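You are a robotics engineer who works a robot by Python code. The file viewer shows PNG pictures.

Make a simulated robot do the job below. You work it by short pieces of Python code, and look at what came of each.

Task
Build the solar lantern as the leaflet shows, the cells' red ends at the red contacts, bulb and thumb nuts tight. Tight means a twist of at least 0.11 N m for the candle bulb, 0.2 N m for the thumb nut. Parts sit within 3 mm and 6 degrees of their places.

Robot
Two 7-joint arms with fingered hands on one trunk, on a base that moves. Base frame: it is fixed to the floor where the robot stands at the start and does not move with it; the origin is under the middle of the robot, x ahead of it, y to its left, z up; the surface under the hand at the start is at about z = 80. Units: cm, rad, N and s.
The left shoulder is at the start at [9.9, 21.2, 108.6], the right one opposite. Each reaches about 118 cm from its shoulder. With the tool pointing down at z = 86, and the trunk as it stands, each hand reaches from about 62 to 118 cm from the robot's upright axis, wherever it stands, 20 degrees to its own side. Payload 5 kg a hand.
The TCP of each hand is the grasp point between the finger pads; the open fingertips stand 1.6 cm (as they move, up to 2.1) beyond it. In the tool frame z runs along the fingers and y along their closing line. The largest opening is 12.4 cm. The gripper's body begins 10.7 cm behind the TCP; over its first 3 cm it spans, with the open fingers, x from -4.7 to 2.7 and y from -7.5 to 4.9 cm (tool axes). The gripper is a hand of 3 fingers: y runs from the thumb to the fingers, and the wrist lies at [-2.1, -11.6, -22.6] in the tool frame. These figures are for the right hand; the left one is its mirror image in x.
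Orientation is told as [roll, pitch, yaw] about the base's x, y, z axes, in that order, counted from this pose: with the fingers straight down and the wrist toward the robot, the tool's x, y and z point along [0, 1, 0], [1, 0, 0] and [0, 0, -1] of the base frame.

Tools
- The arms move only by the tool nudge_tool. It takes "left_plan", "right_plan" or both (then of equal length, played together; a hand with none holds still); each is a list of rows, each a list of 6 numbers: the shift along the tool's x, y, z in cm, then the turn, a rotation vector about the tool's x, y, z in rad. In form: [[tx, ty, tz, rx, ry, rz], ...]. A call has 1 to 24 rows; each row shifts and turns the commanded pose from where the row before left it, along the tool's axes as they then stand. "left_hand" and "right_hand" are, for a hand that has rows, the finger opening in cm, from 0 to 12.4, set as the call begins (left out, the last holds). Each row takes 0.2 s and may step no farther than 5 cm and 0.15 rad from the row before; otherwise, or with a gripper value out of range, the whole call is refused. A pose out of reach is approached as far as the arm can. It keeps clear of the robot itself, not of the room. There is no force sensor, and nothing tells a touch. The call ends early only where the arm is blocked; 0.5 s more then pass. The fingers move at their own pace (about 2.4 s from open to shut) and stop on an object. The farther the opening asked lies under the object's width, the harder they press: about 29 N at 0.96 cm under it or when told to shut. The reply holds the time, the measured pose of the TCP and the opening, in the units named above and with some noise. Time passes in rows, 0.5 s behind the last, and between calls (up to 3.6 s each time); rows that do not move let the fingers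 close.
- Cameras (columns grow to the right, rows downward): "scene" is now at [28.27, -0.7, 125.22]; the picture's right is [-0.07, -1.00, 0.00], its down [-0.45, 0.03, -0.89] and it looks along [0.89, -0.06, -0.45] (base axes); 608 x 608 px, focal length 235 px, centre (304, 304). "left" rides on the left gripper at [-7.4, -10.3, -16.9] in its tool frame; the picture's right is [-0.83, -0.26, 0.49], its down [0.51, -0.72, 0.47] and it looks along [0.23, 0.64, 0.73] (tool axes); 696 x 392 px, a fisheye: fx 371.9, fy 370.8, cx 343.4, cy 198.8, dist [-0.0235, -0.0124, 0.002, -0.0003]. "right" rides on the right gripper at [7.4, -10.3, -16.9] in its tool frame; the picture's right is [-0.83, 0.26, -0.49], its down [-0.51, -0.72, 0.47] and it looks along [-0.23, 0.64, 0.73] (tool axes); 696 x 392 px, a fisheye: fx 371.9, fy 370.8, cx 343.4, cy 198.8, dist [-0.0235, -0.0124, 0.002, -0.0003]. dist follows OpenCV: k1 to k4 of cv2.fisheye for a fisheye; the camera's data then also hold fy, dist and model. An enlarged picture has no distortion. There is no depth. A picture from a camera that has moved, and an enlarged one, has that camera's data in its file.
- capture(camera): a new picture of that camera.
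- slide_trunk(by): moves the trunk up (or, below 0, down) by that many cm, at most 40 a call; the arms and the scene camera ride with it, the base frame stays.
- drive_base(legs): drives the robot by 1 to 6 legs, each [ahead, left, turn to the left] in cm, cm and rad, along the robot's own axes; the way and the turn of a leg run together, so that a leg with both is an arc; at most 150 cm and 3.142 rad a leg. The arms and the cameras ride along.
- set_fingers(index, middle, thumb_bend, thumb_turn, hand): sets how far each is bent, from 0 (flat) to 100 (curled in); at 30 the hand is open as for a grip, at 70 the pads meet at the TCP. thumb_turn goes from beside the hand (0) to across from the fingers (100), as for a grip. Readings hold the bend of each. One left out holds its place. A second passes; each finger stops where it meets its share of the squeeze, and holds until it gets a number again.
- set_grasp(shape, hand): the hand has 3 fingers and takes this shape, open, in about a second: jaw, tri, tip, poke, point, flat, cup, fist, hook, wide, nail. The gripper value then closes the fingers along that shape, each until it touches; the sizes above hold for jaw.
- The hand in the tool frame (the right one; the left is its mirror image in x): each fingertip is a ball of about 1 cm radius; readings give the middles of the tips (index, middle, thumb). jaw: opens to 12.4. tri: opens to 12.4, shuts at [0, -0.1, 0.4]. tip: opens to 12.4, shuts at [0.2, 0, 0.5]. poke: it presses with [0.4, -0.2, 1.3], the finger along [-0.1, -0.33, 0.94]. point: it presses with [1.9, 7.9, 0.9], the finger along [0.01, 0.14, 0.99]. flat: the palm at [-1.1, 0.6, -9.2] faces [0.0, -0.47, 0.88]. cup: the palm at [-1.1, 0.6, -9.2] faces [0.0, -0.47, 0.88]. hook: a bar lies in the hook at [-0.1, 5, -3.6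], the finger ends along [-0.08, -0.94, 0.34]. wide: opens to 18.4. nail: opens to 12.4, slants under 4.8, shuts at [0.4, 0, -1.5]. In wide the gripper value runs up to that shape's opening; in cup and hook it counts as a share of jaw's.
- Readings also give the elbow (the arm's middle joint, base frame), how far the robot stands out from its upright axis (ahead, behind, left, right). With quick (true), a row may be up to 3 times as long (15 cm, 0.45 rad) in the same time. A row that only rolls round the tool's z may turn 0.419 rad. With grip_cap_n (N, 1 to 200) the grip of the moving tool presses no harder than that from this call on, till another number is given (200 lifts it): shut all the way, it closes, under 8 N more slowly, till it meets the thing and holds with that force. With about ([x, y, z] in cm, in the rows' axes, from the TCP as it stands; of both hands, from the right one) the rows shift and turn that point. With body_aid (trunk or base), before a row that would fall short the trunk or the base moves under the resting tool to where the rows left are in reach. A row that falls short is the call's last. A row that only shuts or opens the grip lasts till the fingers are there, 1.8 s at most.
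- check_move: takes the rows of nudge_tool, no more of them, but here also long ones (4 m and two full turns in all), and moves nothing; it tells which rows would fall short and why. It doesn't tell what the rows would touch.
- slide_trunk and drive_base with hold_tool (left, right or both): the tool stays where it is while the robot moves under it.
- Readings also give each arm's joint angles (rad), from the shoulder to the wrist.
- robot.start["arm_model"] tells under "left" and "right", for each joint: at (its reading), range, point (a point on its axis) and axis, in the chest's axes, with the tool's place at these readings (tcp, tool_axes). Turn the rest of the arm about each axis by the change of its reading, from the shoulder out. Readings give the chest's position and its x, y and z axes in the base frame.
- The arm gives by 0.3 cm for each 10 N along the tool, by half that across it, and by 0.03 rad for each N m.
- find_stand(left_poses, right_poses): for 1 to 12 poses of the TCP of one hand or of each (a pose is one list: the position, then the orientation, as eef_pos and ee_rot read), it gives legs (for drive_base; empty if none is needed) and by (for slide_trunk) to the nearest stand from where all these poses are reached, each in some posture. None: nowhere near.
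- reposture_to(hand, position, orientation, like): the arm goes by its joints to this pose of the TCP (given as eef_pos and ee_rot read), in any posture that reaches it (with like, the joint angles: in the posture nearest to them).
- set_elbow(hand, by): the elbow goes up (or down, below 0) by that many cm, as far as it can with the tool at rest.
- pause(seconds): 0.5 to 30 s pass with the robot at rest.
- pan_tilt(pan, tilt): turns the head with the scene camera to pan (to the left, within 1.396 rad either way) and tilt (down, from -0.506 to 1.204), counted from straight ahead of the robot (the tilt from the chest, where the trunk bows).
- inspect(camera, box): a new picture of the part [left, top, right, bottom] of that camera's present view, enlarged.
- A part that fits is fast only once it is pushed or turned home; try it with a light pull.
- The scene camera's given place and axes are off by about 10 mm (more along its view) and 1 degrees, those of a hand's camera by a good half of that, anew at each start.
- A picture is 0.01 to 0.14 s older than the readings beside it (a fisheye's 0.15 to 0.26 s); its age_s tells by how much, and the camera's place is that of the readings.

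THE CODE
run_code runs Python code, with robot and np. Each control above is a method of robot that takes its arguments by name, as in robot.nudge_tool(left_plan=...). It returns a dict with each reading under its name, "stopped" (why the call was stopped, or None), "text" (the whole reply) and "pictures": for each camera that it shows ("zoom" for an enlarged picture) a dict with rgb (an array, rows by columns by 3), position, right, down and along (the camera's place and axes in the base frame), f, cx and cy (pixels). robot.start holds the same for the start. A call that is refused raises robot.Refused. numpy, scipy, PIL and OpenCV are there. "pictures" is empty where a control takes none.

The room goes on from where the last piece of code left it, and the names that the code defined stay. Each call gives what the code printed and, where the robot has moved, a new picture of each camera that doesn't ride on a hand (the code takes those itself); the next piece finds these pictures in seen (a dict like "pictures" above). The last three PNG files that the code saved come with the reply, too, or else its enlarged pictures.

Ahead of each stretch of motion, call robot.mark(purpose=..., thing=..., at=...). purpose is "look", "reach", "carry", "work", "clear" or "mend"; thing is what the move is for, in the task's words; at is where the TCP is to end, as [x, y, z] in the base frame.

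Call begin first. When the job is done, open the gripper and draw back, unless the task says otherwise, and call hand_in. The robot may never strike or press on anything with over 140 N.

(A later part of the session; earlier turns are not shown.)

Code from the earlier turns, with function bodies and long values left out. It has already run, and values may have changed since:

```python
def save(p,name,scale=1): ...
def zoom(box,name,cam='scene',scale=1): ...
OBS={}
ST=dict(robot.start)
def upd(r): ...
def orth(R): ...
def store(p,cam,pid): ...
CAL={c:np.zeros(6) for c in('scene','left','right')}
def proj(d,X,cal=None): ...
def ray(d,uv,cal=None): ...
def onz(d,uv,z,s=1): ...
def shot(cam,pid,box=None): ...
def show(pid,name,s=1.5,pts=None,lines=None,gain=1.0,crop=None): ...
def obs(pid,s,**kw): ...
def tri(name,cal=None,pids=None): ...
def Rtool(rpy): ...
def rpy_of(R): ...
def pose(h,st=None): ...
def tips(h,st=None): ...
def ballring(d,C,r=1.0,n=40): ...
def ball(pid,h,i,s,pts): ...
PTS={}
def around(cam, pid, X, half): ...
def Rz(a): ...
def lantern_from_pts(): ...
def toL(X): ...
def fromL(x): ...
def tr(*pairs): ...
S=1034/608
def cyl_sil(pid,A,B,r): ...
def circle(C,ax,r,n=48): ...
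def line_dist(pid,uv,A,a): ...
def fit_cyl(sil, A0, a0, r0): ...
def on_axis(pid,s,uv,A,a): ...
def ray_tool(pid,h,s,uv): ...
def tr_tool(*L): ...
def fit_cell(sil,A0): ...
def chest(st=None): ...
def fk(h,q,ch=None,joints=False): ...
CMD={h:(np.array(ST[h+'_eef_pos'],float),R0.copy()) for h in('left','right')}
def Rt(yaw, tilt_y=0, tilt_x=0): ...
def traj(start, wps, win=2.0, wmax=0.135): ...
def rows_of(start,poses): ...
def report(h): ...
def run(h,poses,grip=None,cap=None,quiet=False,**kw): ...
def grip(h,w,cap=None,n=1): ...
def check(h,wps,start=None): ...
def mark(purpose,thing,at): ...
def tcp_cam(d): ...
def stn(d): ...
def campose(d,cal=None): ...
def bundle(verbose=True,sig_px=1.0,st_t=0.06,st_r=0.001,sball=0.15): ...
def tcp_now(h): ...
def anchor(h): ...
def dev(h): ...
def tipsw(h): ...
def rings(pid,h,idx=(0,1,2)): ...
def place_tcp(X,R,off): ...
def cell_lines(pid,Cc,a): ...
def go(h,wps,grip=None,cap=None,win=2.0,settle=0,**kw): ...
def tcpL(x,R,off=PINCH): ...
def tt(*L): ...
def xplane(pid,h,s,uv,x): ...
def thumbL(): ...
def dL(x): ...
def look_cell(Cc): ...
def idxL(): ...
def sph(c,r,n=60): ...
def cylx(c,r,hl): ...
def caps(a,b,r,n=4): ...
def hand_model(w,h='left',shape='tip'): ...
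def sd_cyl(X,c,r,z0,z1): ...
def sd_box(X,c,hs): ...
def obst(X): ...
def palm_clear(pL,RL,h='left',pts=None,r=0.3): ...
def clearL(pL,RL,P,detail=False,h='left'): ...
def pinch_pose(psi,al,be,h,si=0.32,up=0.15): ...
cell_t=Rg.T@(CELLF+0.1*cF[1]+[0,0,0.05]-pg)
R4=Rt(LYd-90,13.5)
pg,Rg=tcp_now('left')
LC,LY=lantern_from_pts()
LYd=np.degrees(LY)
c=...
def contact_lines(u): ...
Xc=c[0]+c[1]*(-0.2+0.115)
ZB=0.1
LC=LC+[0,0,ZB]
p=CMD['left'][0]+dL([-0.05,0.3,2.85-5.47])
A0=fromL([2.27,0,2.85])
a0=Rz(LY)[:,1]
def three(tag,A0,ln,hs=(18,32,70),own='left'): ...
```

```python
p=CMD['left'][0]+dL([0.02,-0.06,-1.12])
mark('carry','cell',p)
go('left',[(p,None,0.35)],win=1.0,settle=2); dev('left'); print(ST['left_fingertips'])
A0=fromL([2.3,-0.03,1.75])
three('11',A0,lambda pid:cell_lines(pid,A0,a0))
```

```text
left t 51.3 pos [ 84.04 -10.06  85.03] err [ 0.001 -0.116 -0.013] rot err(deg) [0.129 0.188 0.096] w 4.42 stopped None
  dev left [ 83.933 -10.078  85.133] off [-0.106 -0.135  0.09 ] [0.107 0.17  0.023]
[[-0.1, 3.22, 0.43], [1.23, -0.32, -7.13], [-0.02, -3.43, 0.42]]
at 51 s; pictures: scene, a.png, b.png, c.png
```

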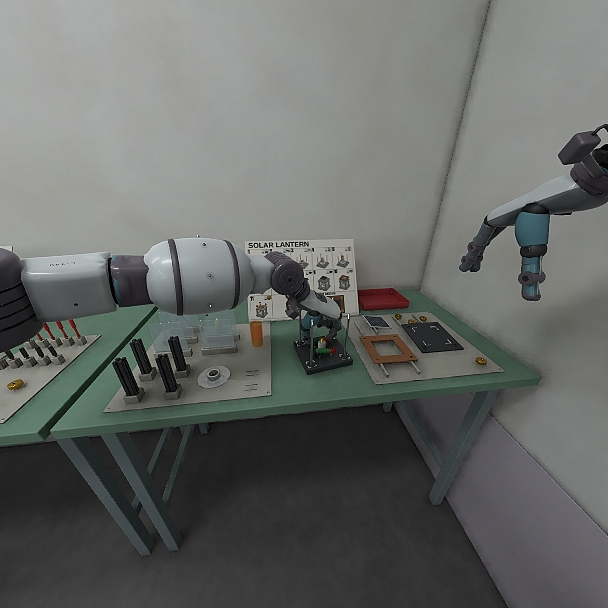

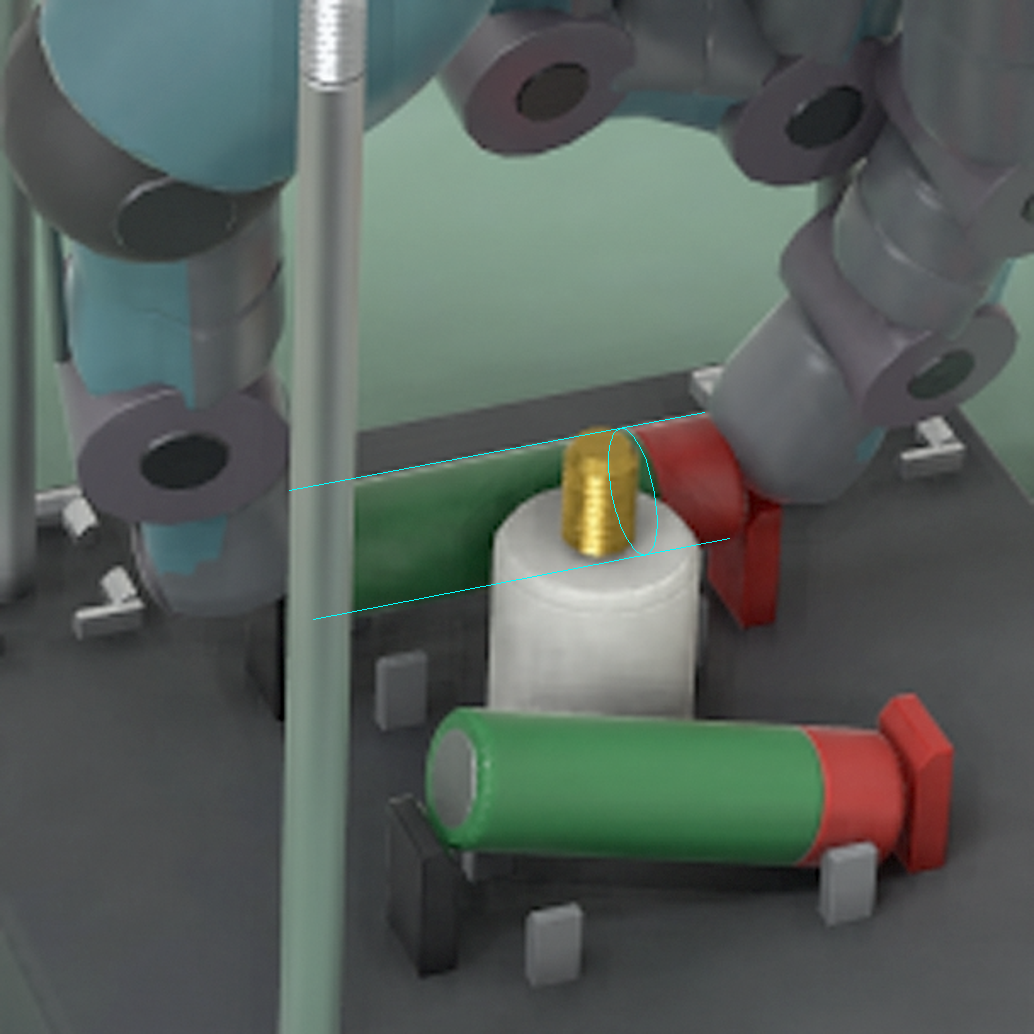

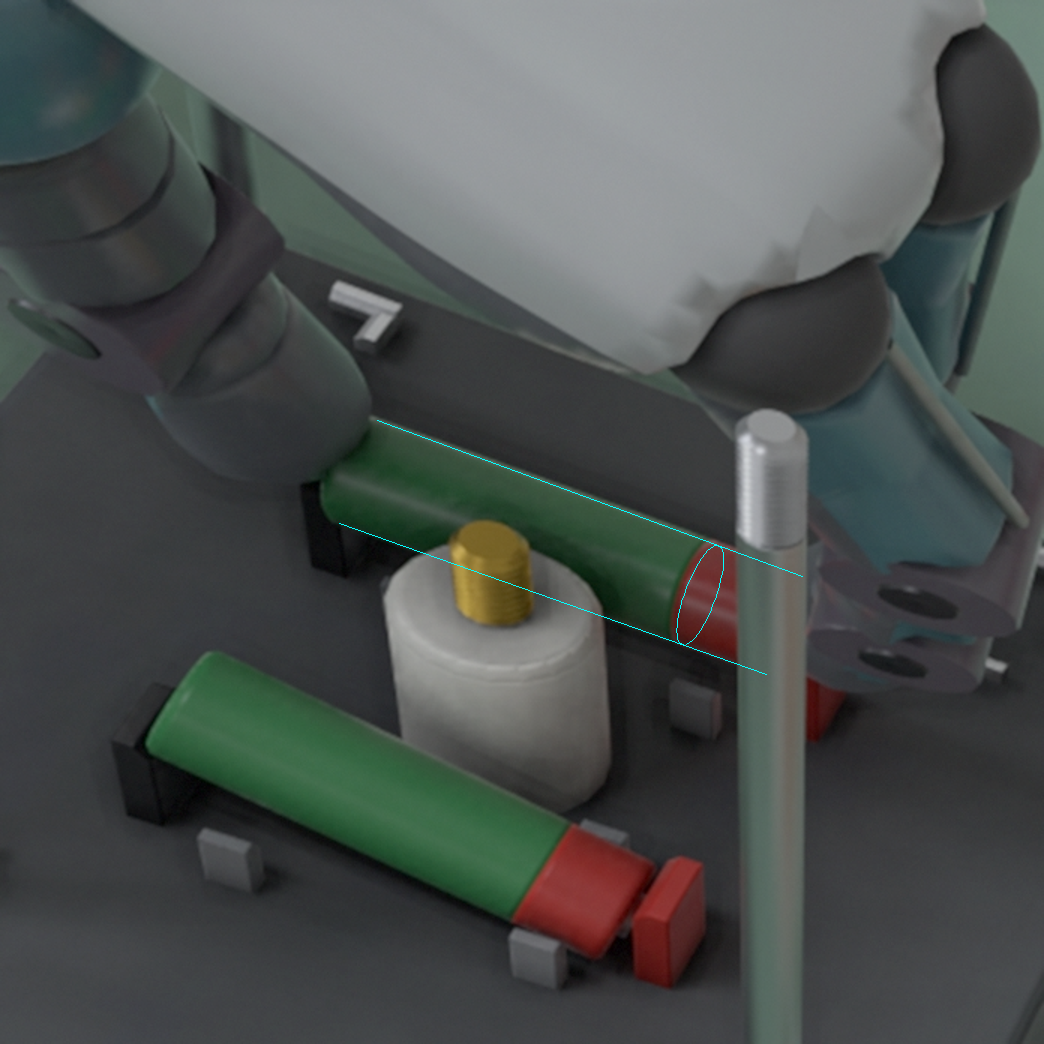

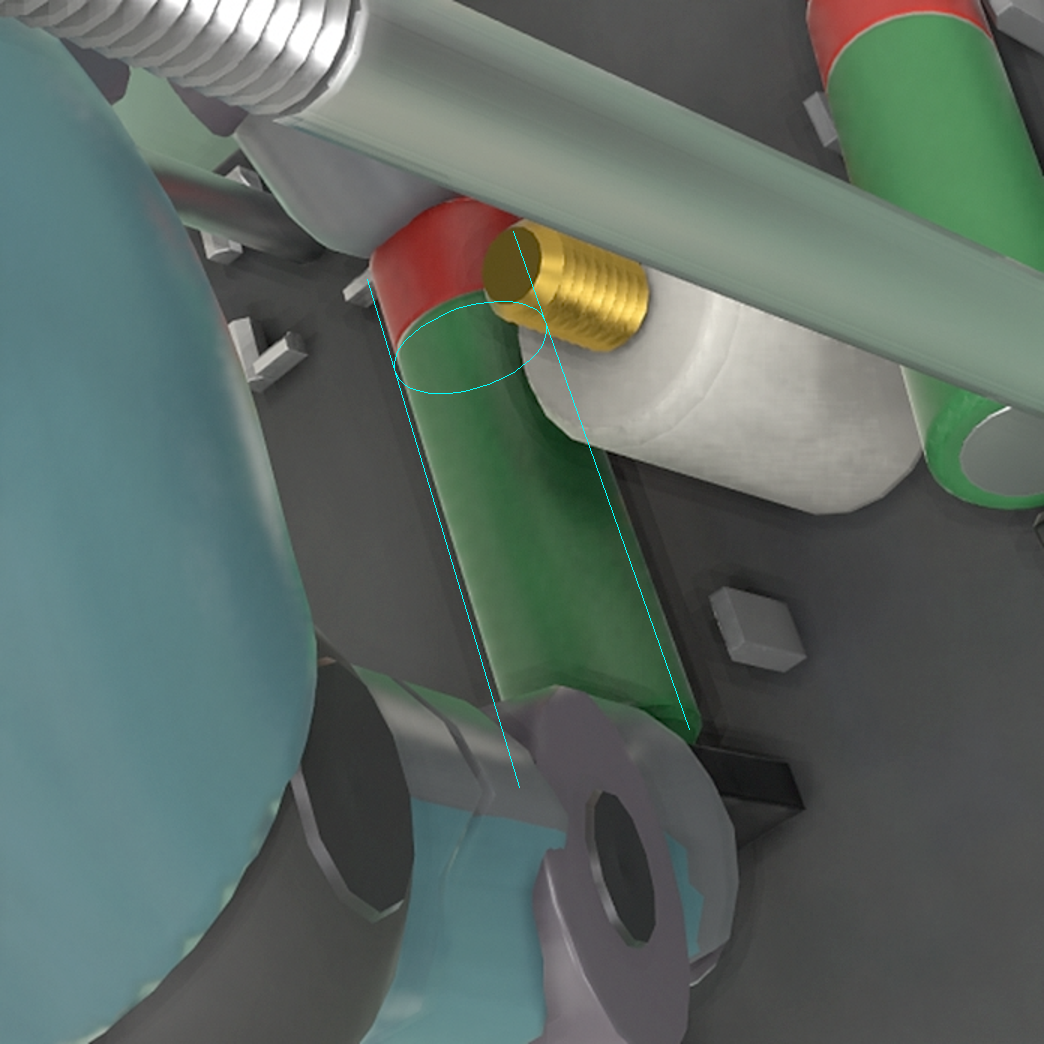

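```python
p=CMD['left'][0]+dL([0.08,0.0,-0.2])
mark('carry','cell',p)
run('left',[(p,CMD['left'][1])]*2,quiet=True); dev('left'); print(ST['left_fingertips'])
mark('clear','cell',p)
grip('left',5.7,cap=15,n=2); dev('left')
A0=fromL([2.3,-0.03,0.705])
three('12',A0,lambda pid:cell_lines(pid,A0,a0))
```

```text
dev left [ 84.162 -10.14   84.991] off [ 0.046 -0.216  0.148] [-0.009  0.072  0.056]
[[-0.1, 3.22, 0.43], [1.23, -0.32, -7.13], [-0.02, -3.43, 0.42]]
left t 53.4 pos [ 84.17 -10.01  84.82] err [ 0.054 -0.086 -0.023] rot err(deg) [0.129 0.188 0.096] w 5.75 stopped None
  tips [[0.04, 3.77, 0.54], [1.33, -0.43, -5.68], [0.04, -3.99, 0.34]] bend [51.0, 93.0, 51.0, 100.0]
  dev left [ 84.157 -10.145  84.992] off [ 0.041 -0.221  0.15 ] [0.012 0.053 0.056]
at 53 s; pictures: scene, a.png, b.png, c.png
```

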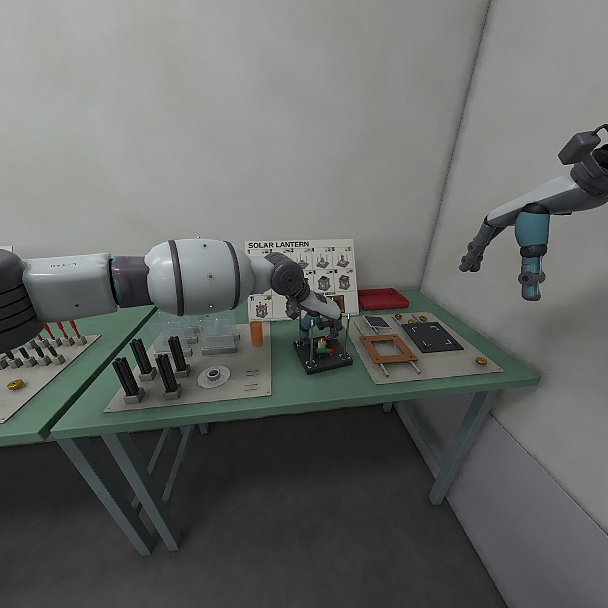

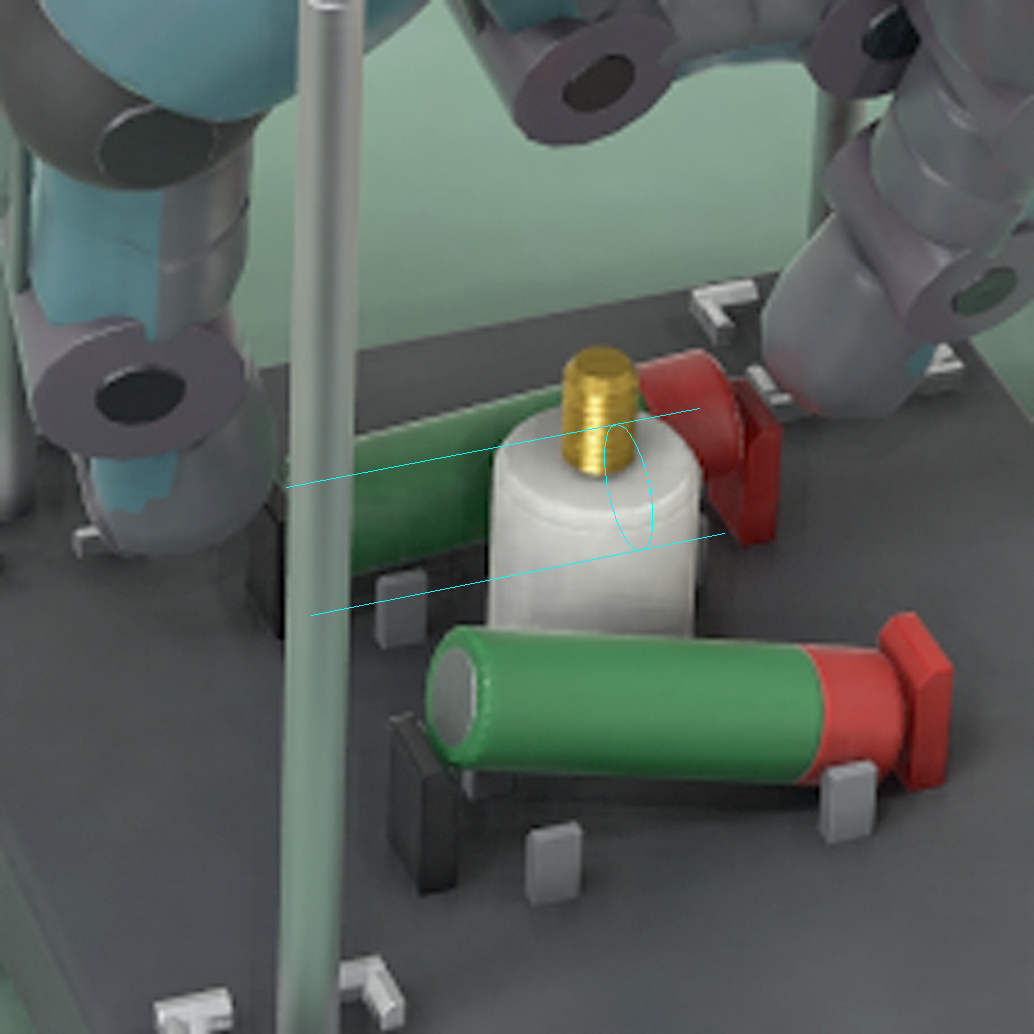

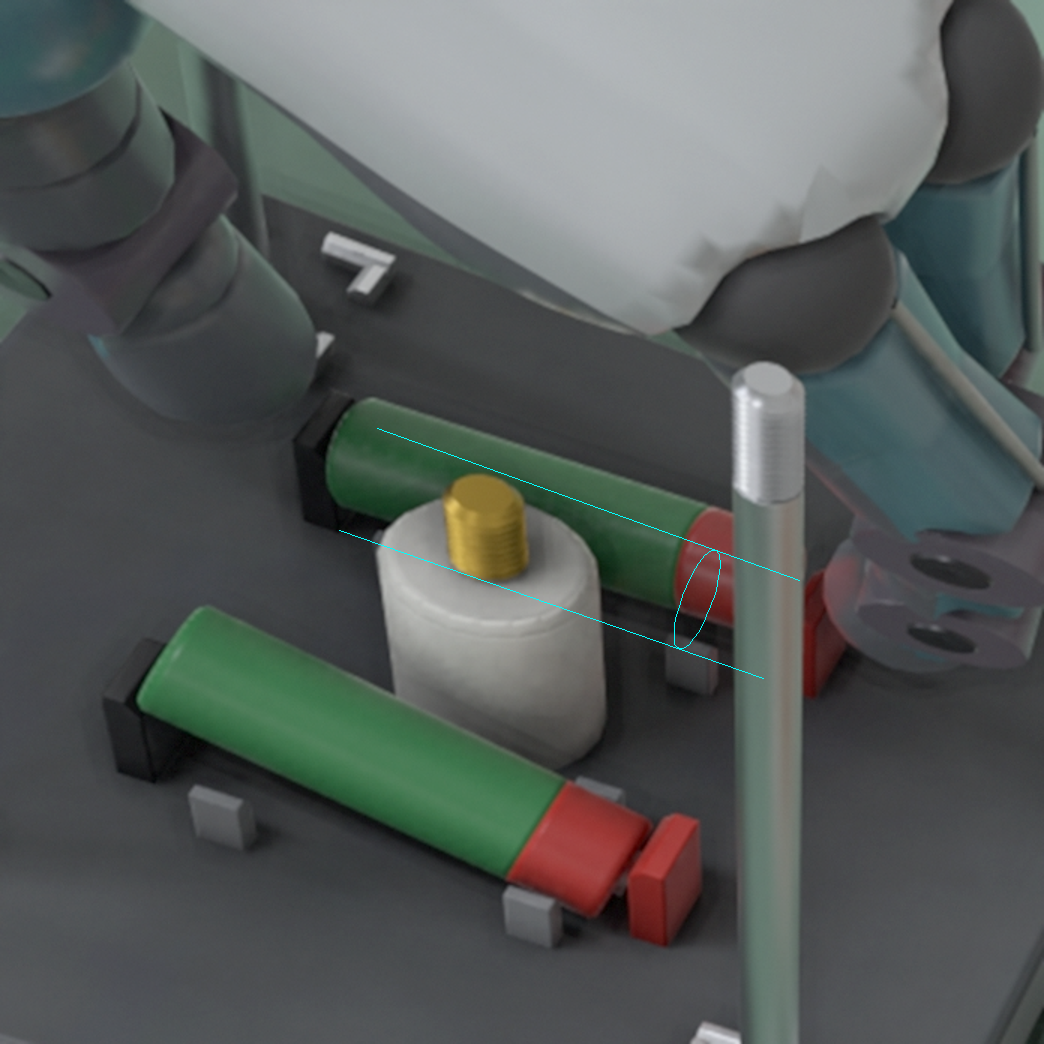

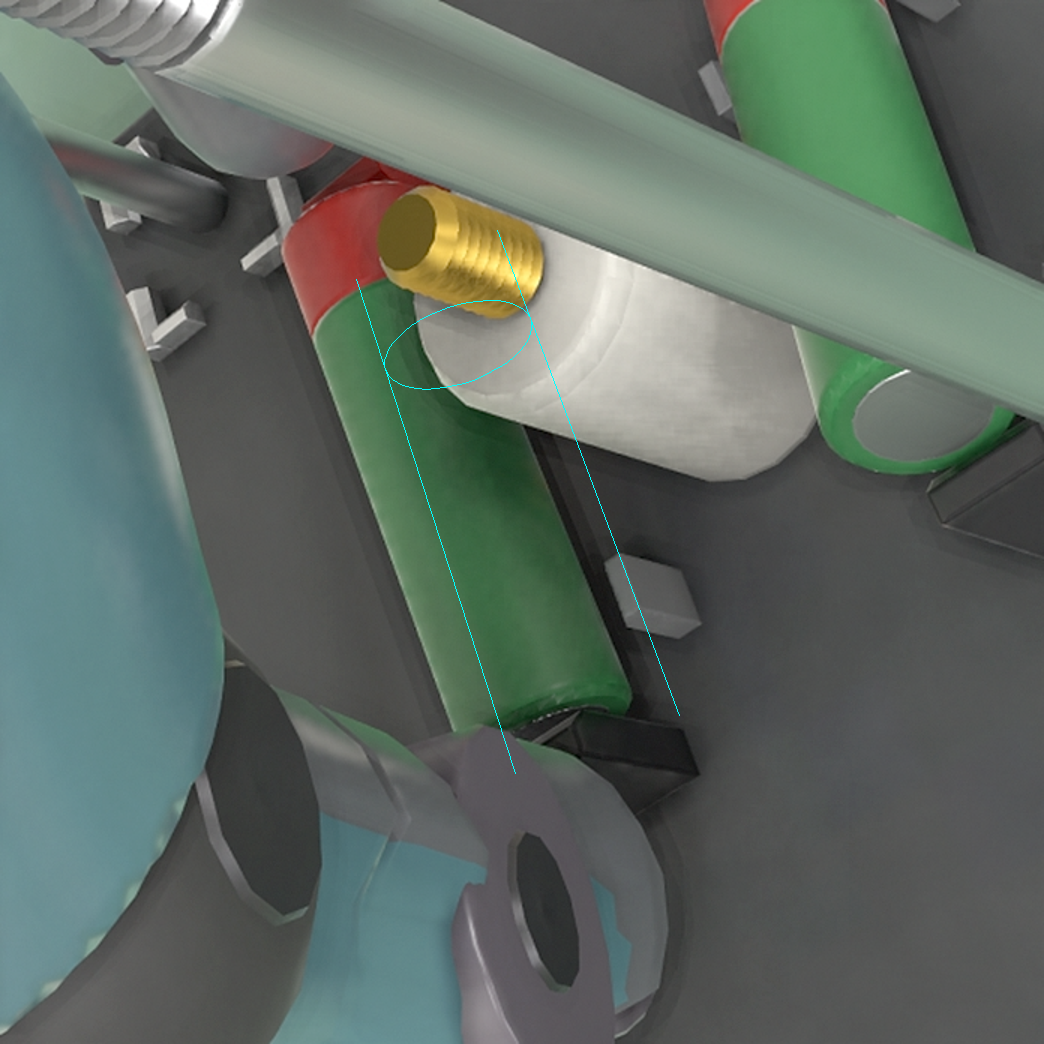

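```python
anchor('left')
pu=tcpL([2.33,-0.05,3.75],R4); pp=tcpL([2.33,-0.05,2.1],R4)
mark('work','cell',pp)
go('left',[(pu,R4,1.2)],win=1.0,quiet=True)
run('left',[CMD['left']]*3+traj(CMD['left'],[(pp,R4,0.45)],win=1.0)+[(pp,R4)],grip=1.4,cap=30); dev('left'); print(ST['left_fingertips'],toL(tipsw('left')))
three('13',A0,lambda pid:cell_lines(pid,A0,a0))
```

```text
anchor left [ 84.157 -10.145  84.992] shift [ 0.041 -0.221  0.15 ] [0.012 0.053 0.056]
left t 57.5 pos [ 83.88 -10.07  85.11] err [-0.299  0.025  0.502] rot err(deg) [ 0.075 -0.062  0.095] w 1.49 stopped None
  dev left [ 83.942 -10.024  85.155] off [-0.237  0.072  0.547] [ 0.005 -0.04   0.069]
[[-0.28, 1.54, 0.47], [1.33, -0.43, -5.68], [-0.05, -1.67, 0.3]] [[ 1.837 -1.522  2.63 ]
 [ 1.959  0.449  8.986]
 [ 2.016  1.688  2.849]]
at 58 s; pictures: scene, a.png, b.png, c.png
```

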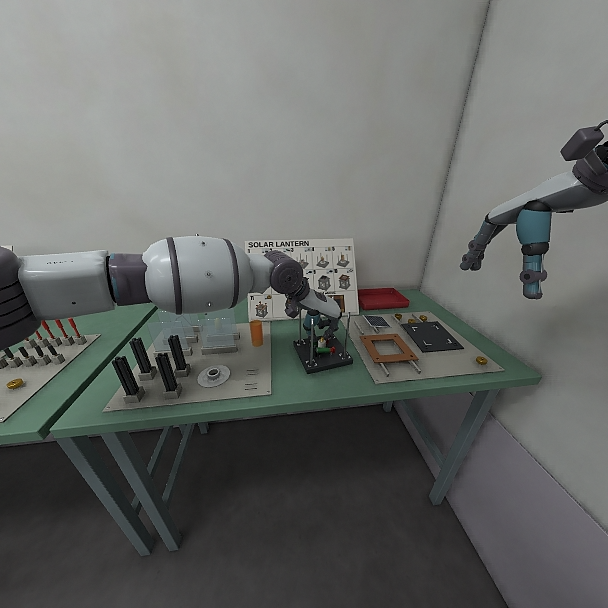

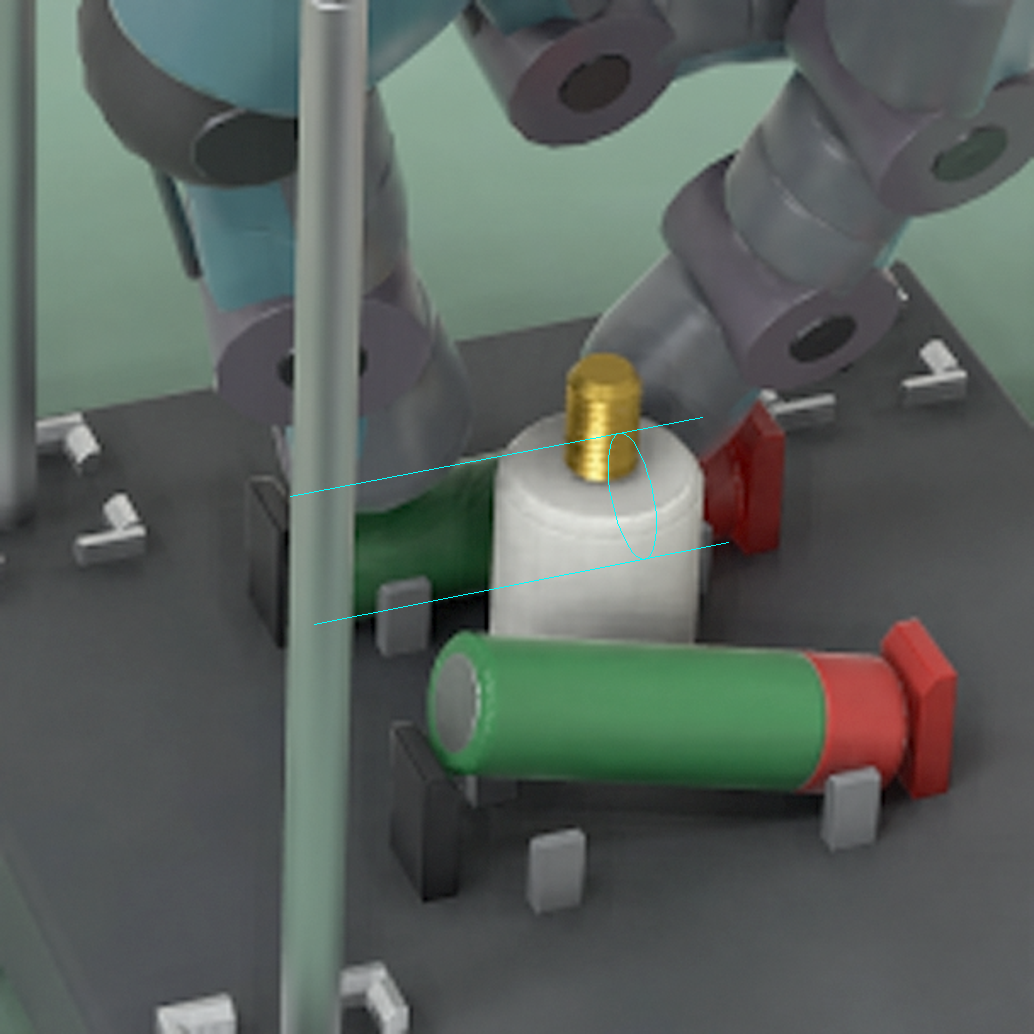

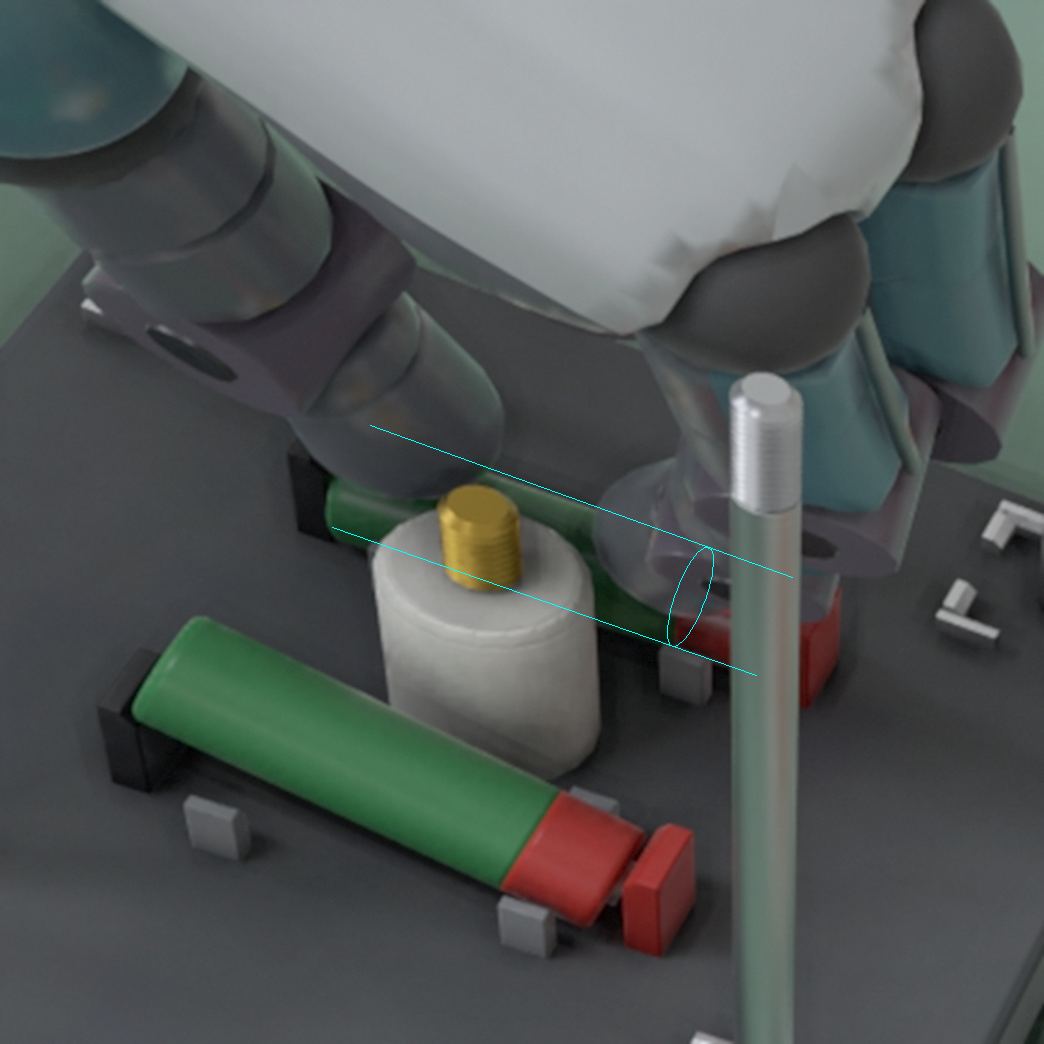

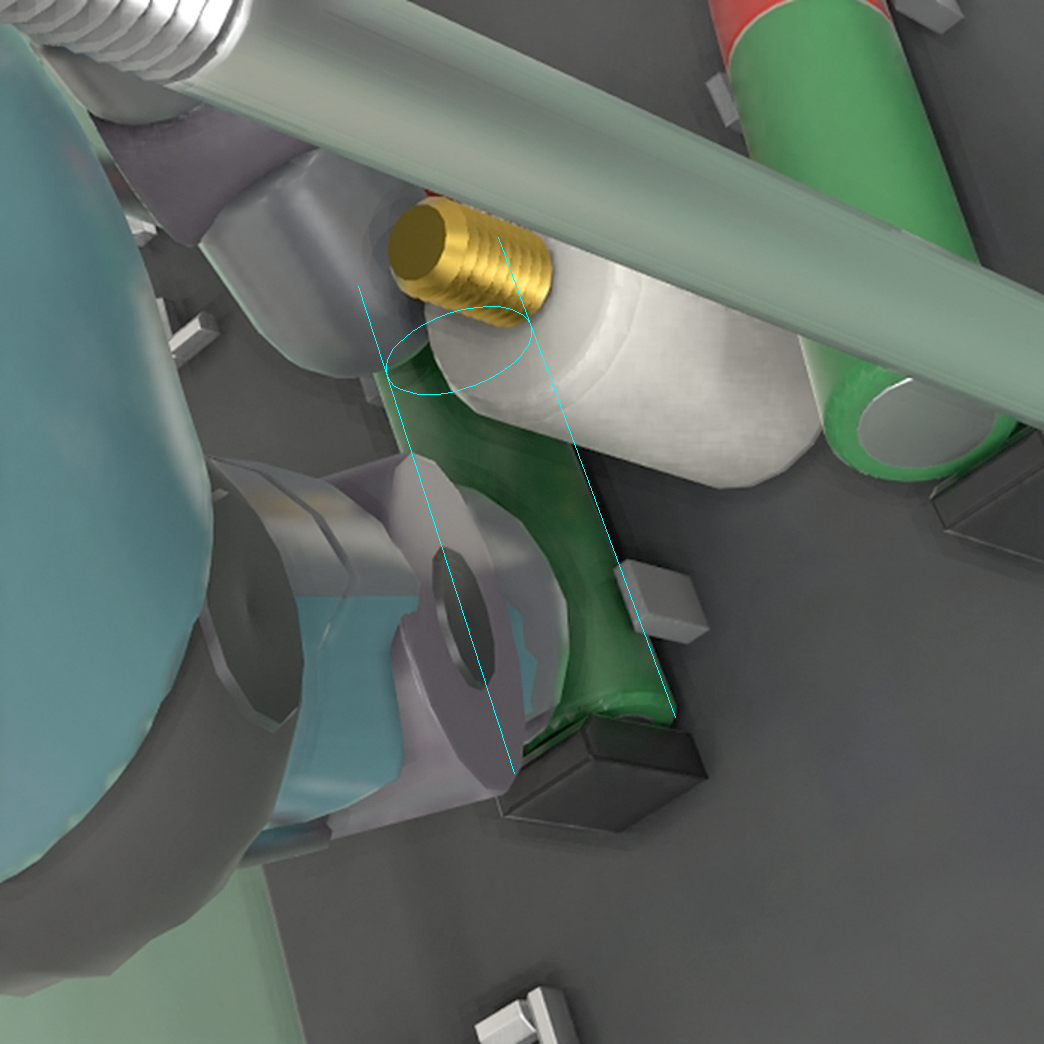

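```python
p=CMD['left'][0]+dL([0.12,0,-0.3]); mark('work','cell',p)
run('left',[(p,R4)]*2); dev('left'); print(toL(tipsw('left')))
three('14',A0,lambda pid:cell_lines(pid,A0,a0))
```

```text
left t 58.4 pos [ 83.89 -10.09  85.1 ] err [-0.406 -0.024  0.792] rot err(deg) [-0.05  -0.035 -0.191] w 1.24 stopped None
  dev left [ 83.913 -10.072  85.139] off [-0.383 -0.006  0.831] [-0.131 -0.114 -0.16 ]
[[ 1.941 -1.603  2.634]
 [ 1.916  0.425  8.969]
 [ 2.062  1.658  2.797]]
at 58 s; pictures: scene, a.png, b.png, c.png
```

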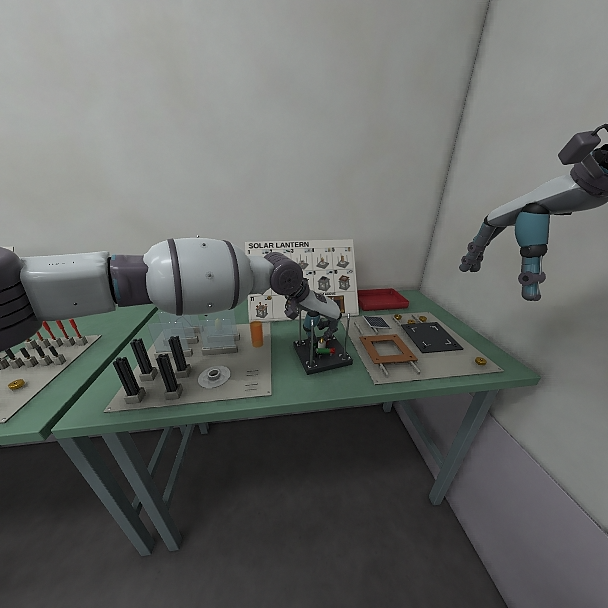

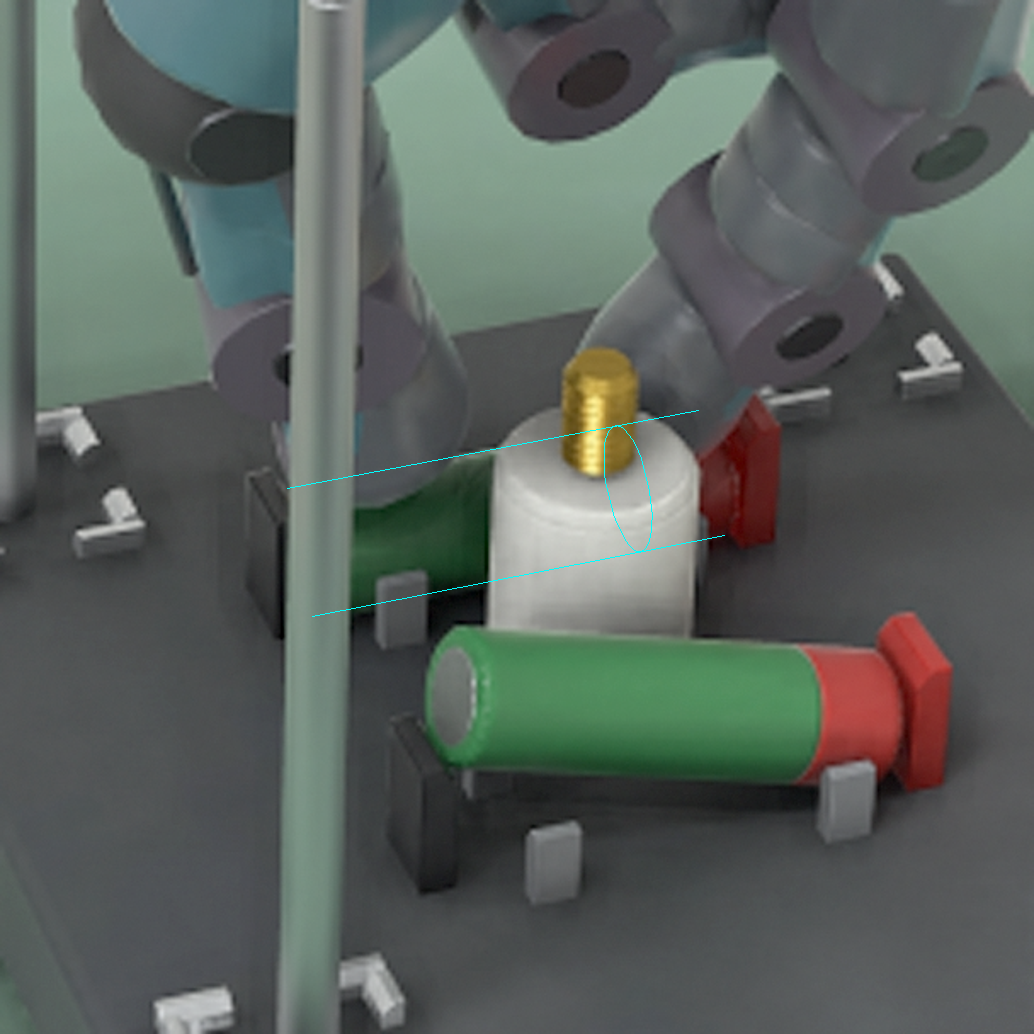

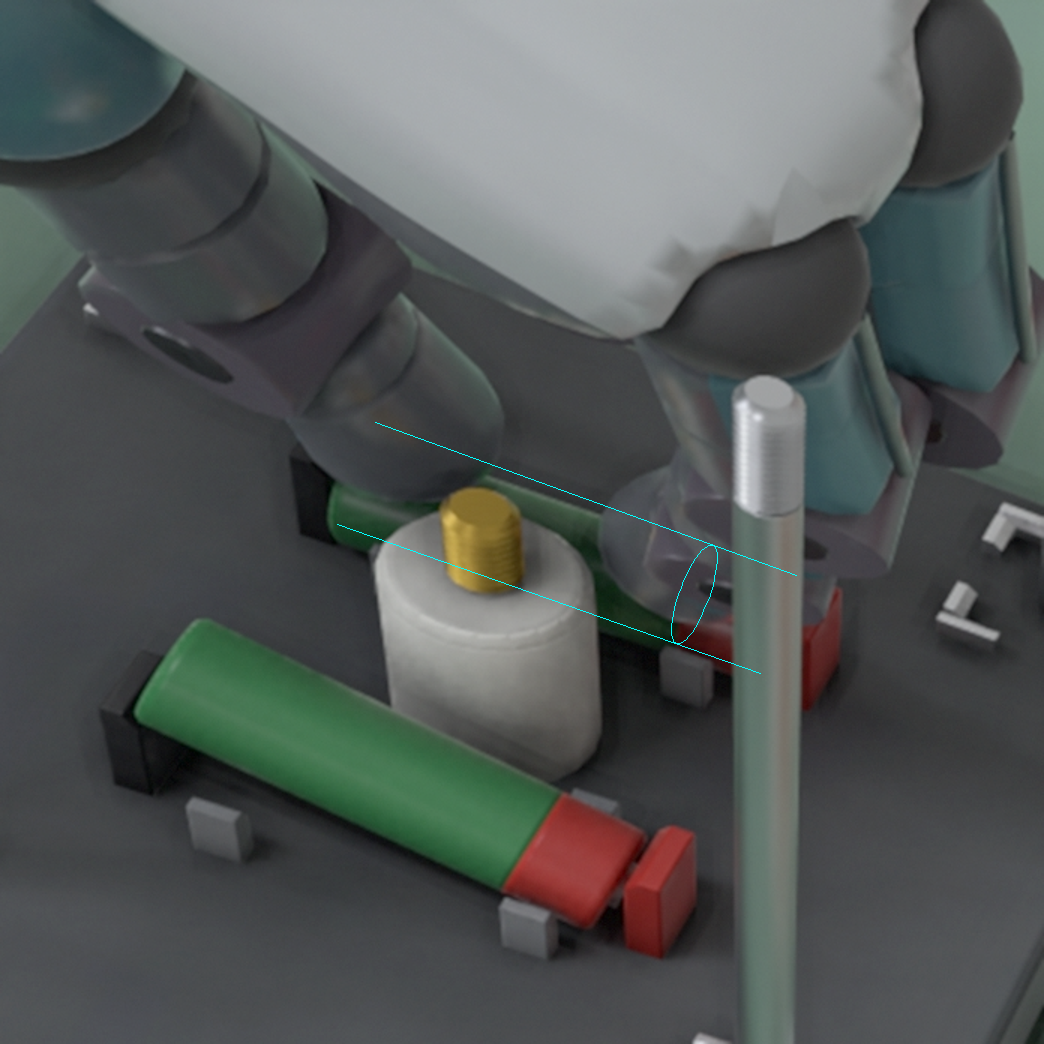

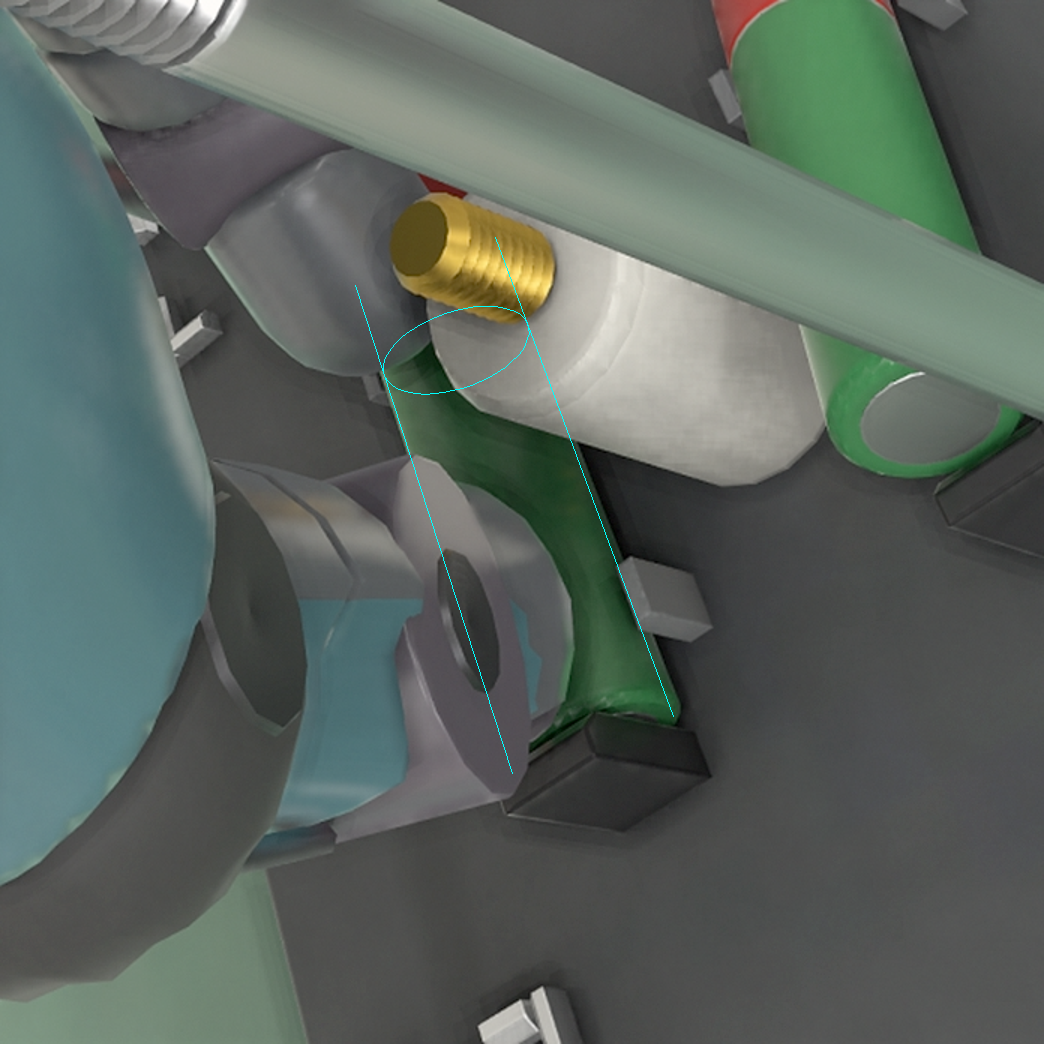

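```python
show('l0refl','a.png',gain=1.2); around('scene','s15',[72,20,81],26); show('s15','b.png',s=1.7,gain=1.2)
show('r0bulb','c.png',gain=1.3)
```

```text
at 58 s; pictures: a.png, b.png, c.png
```

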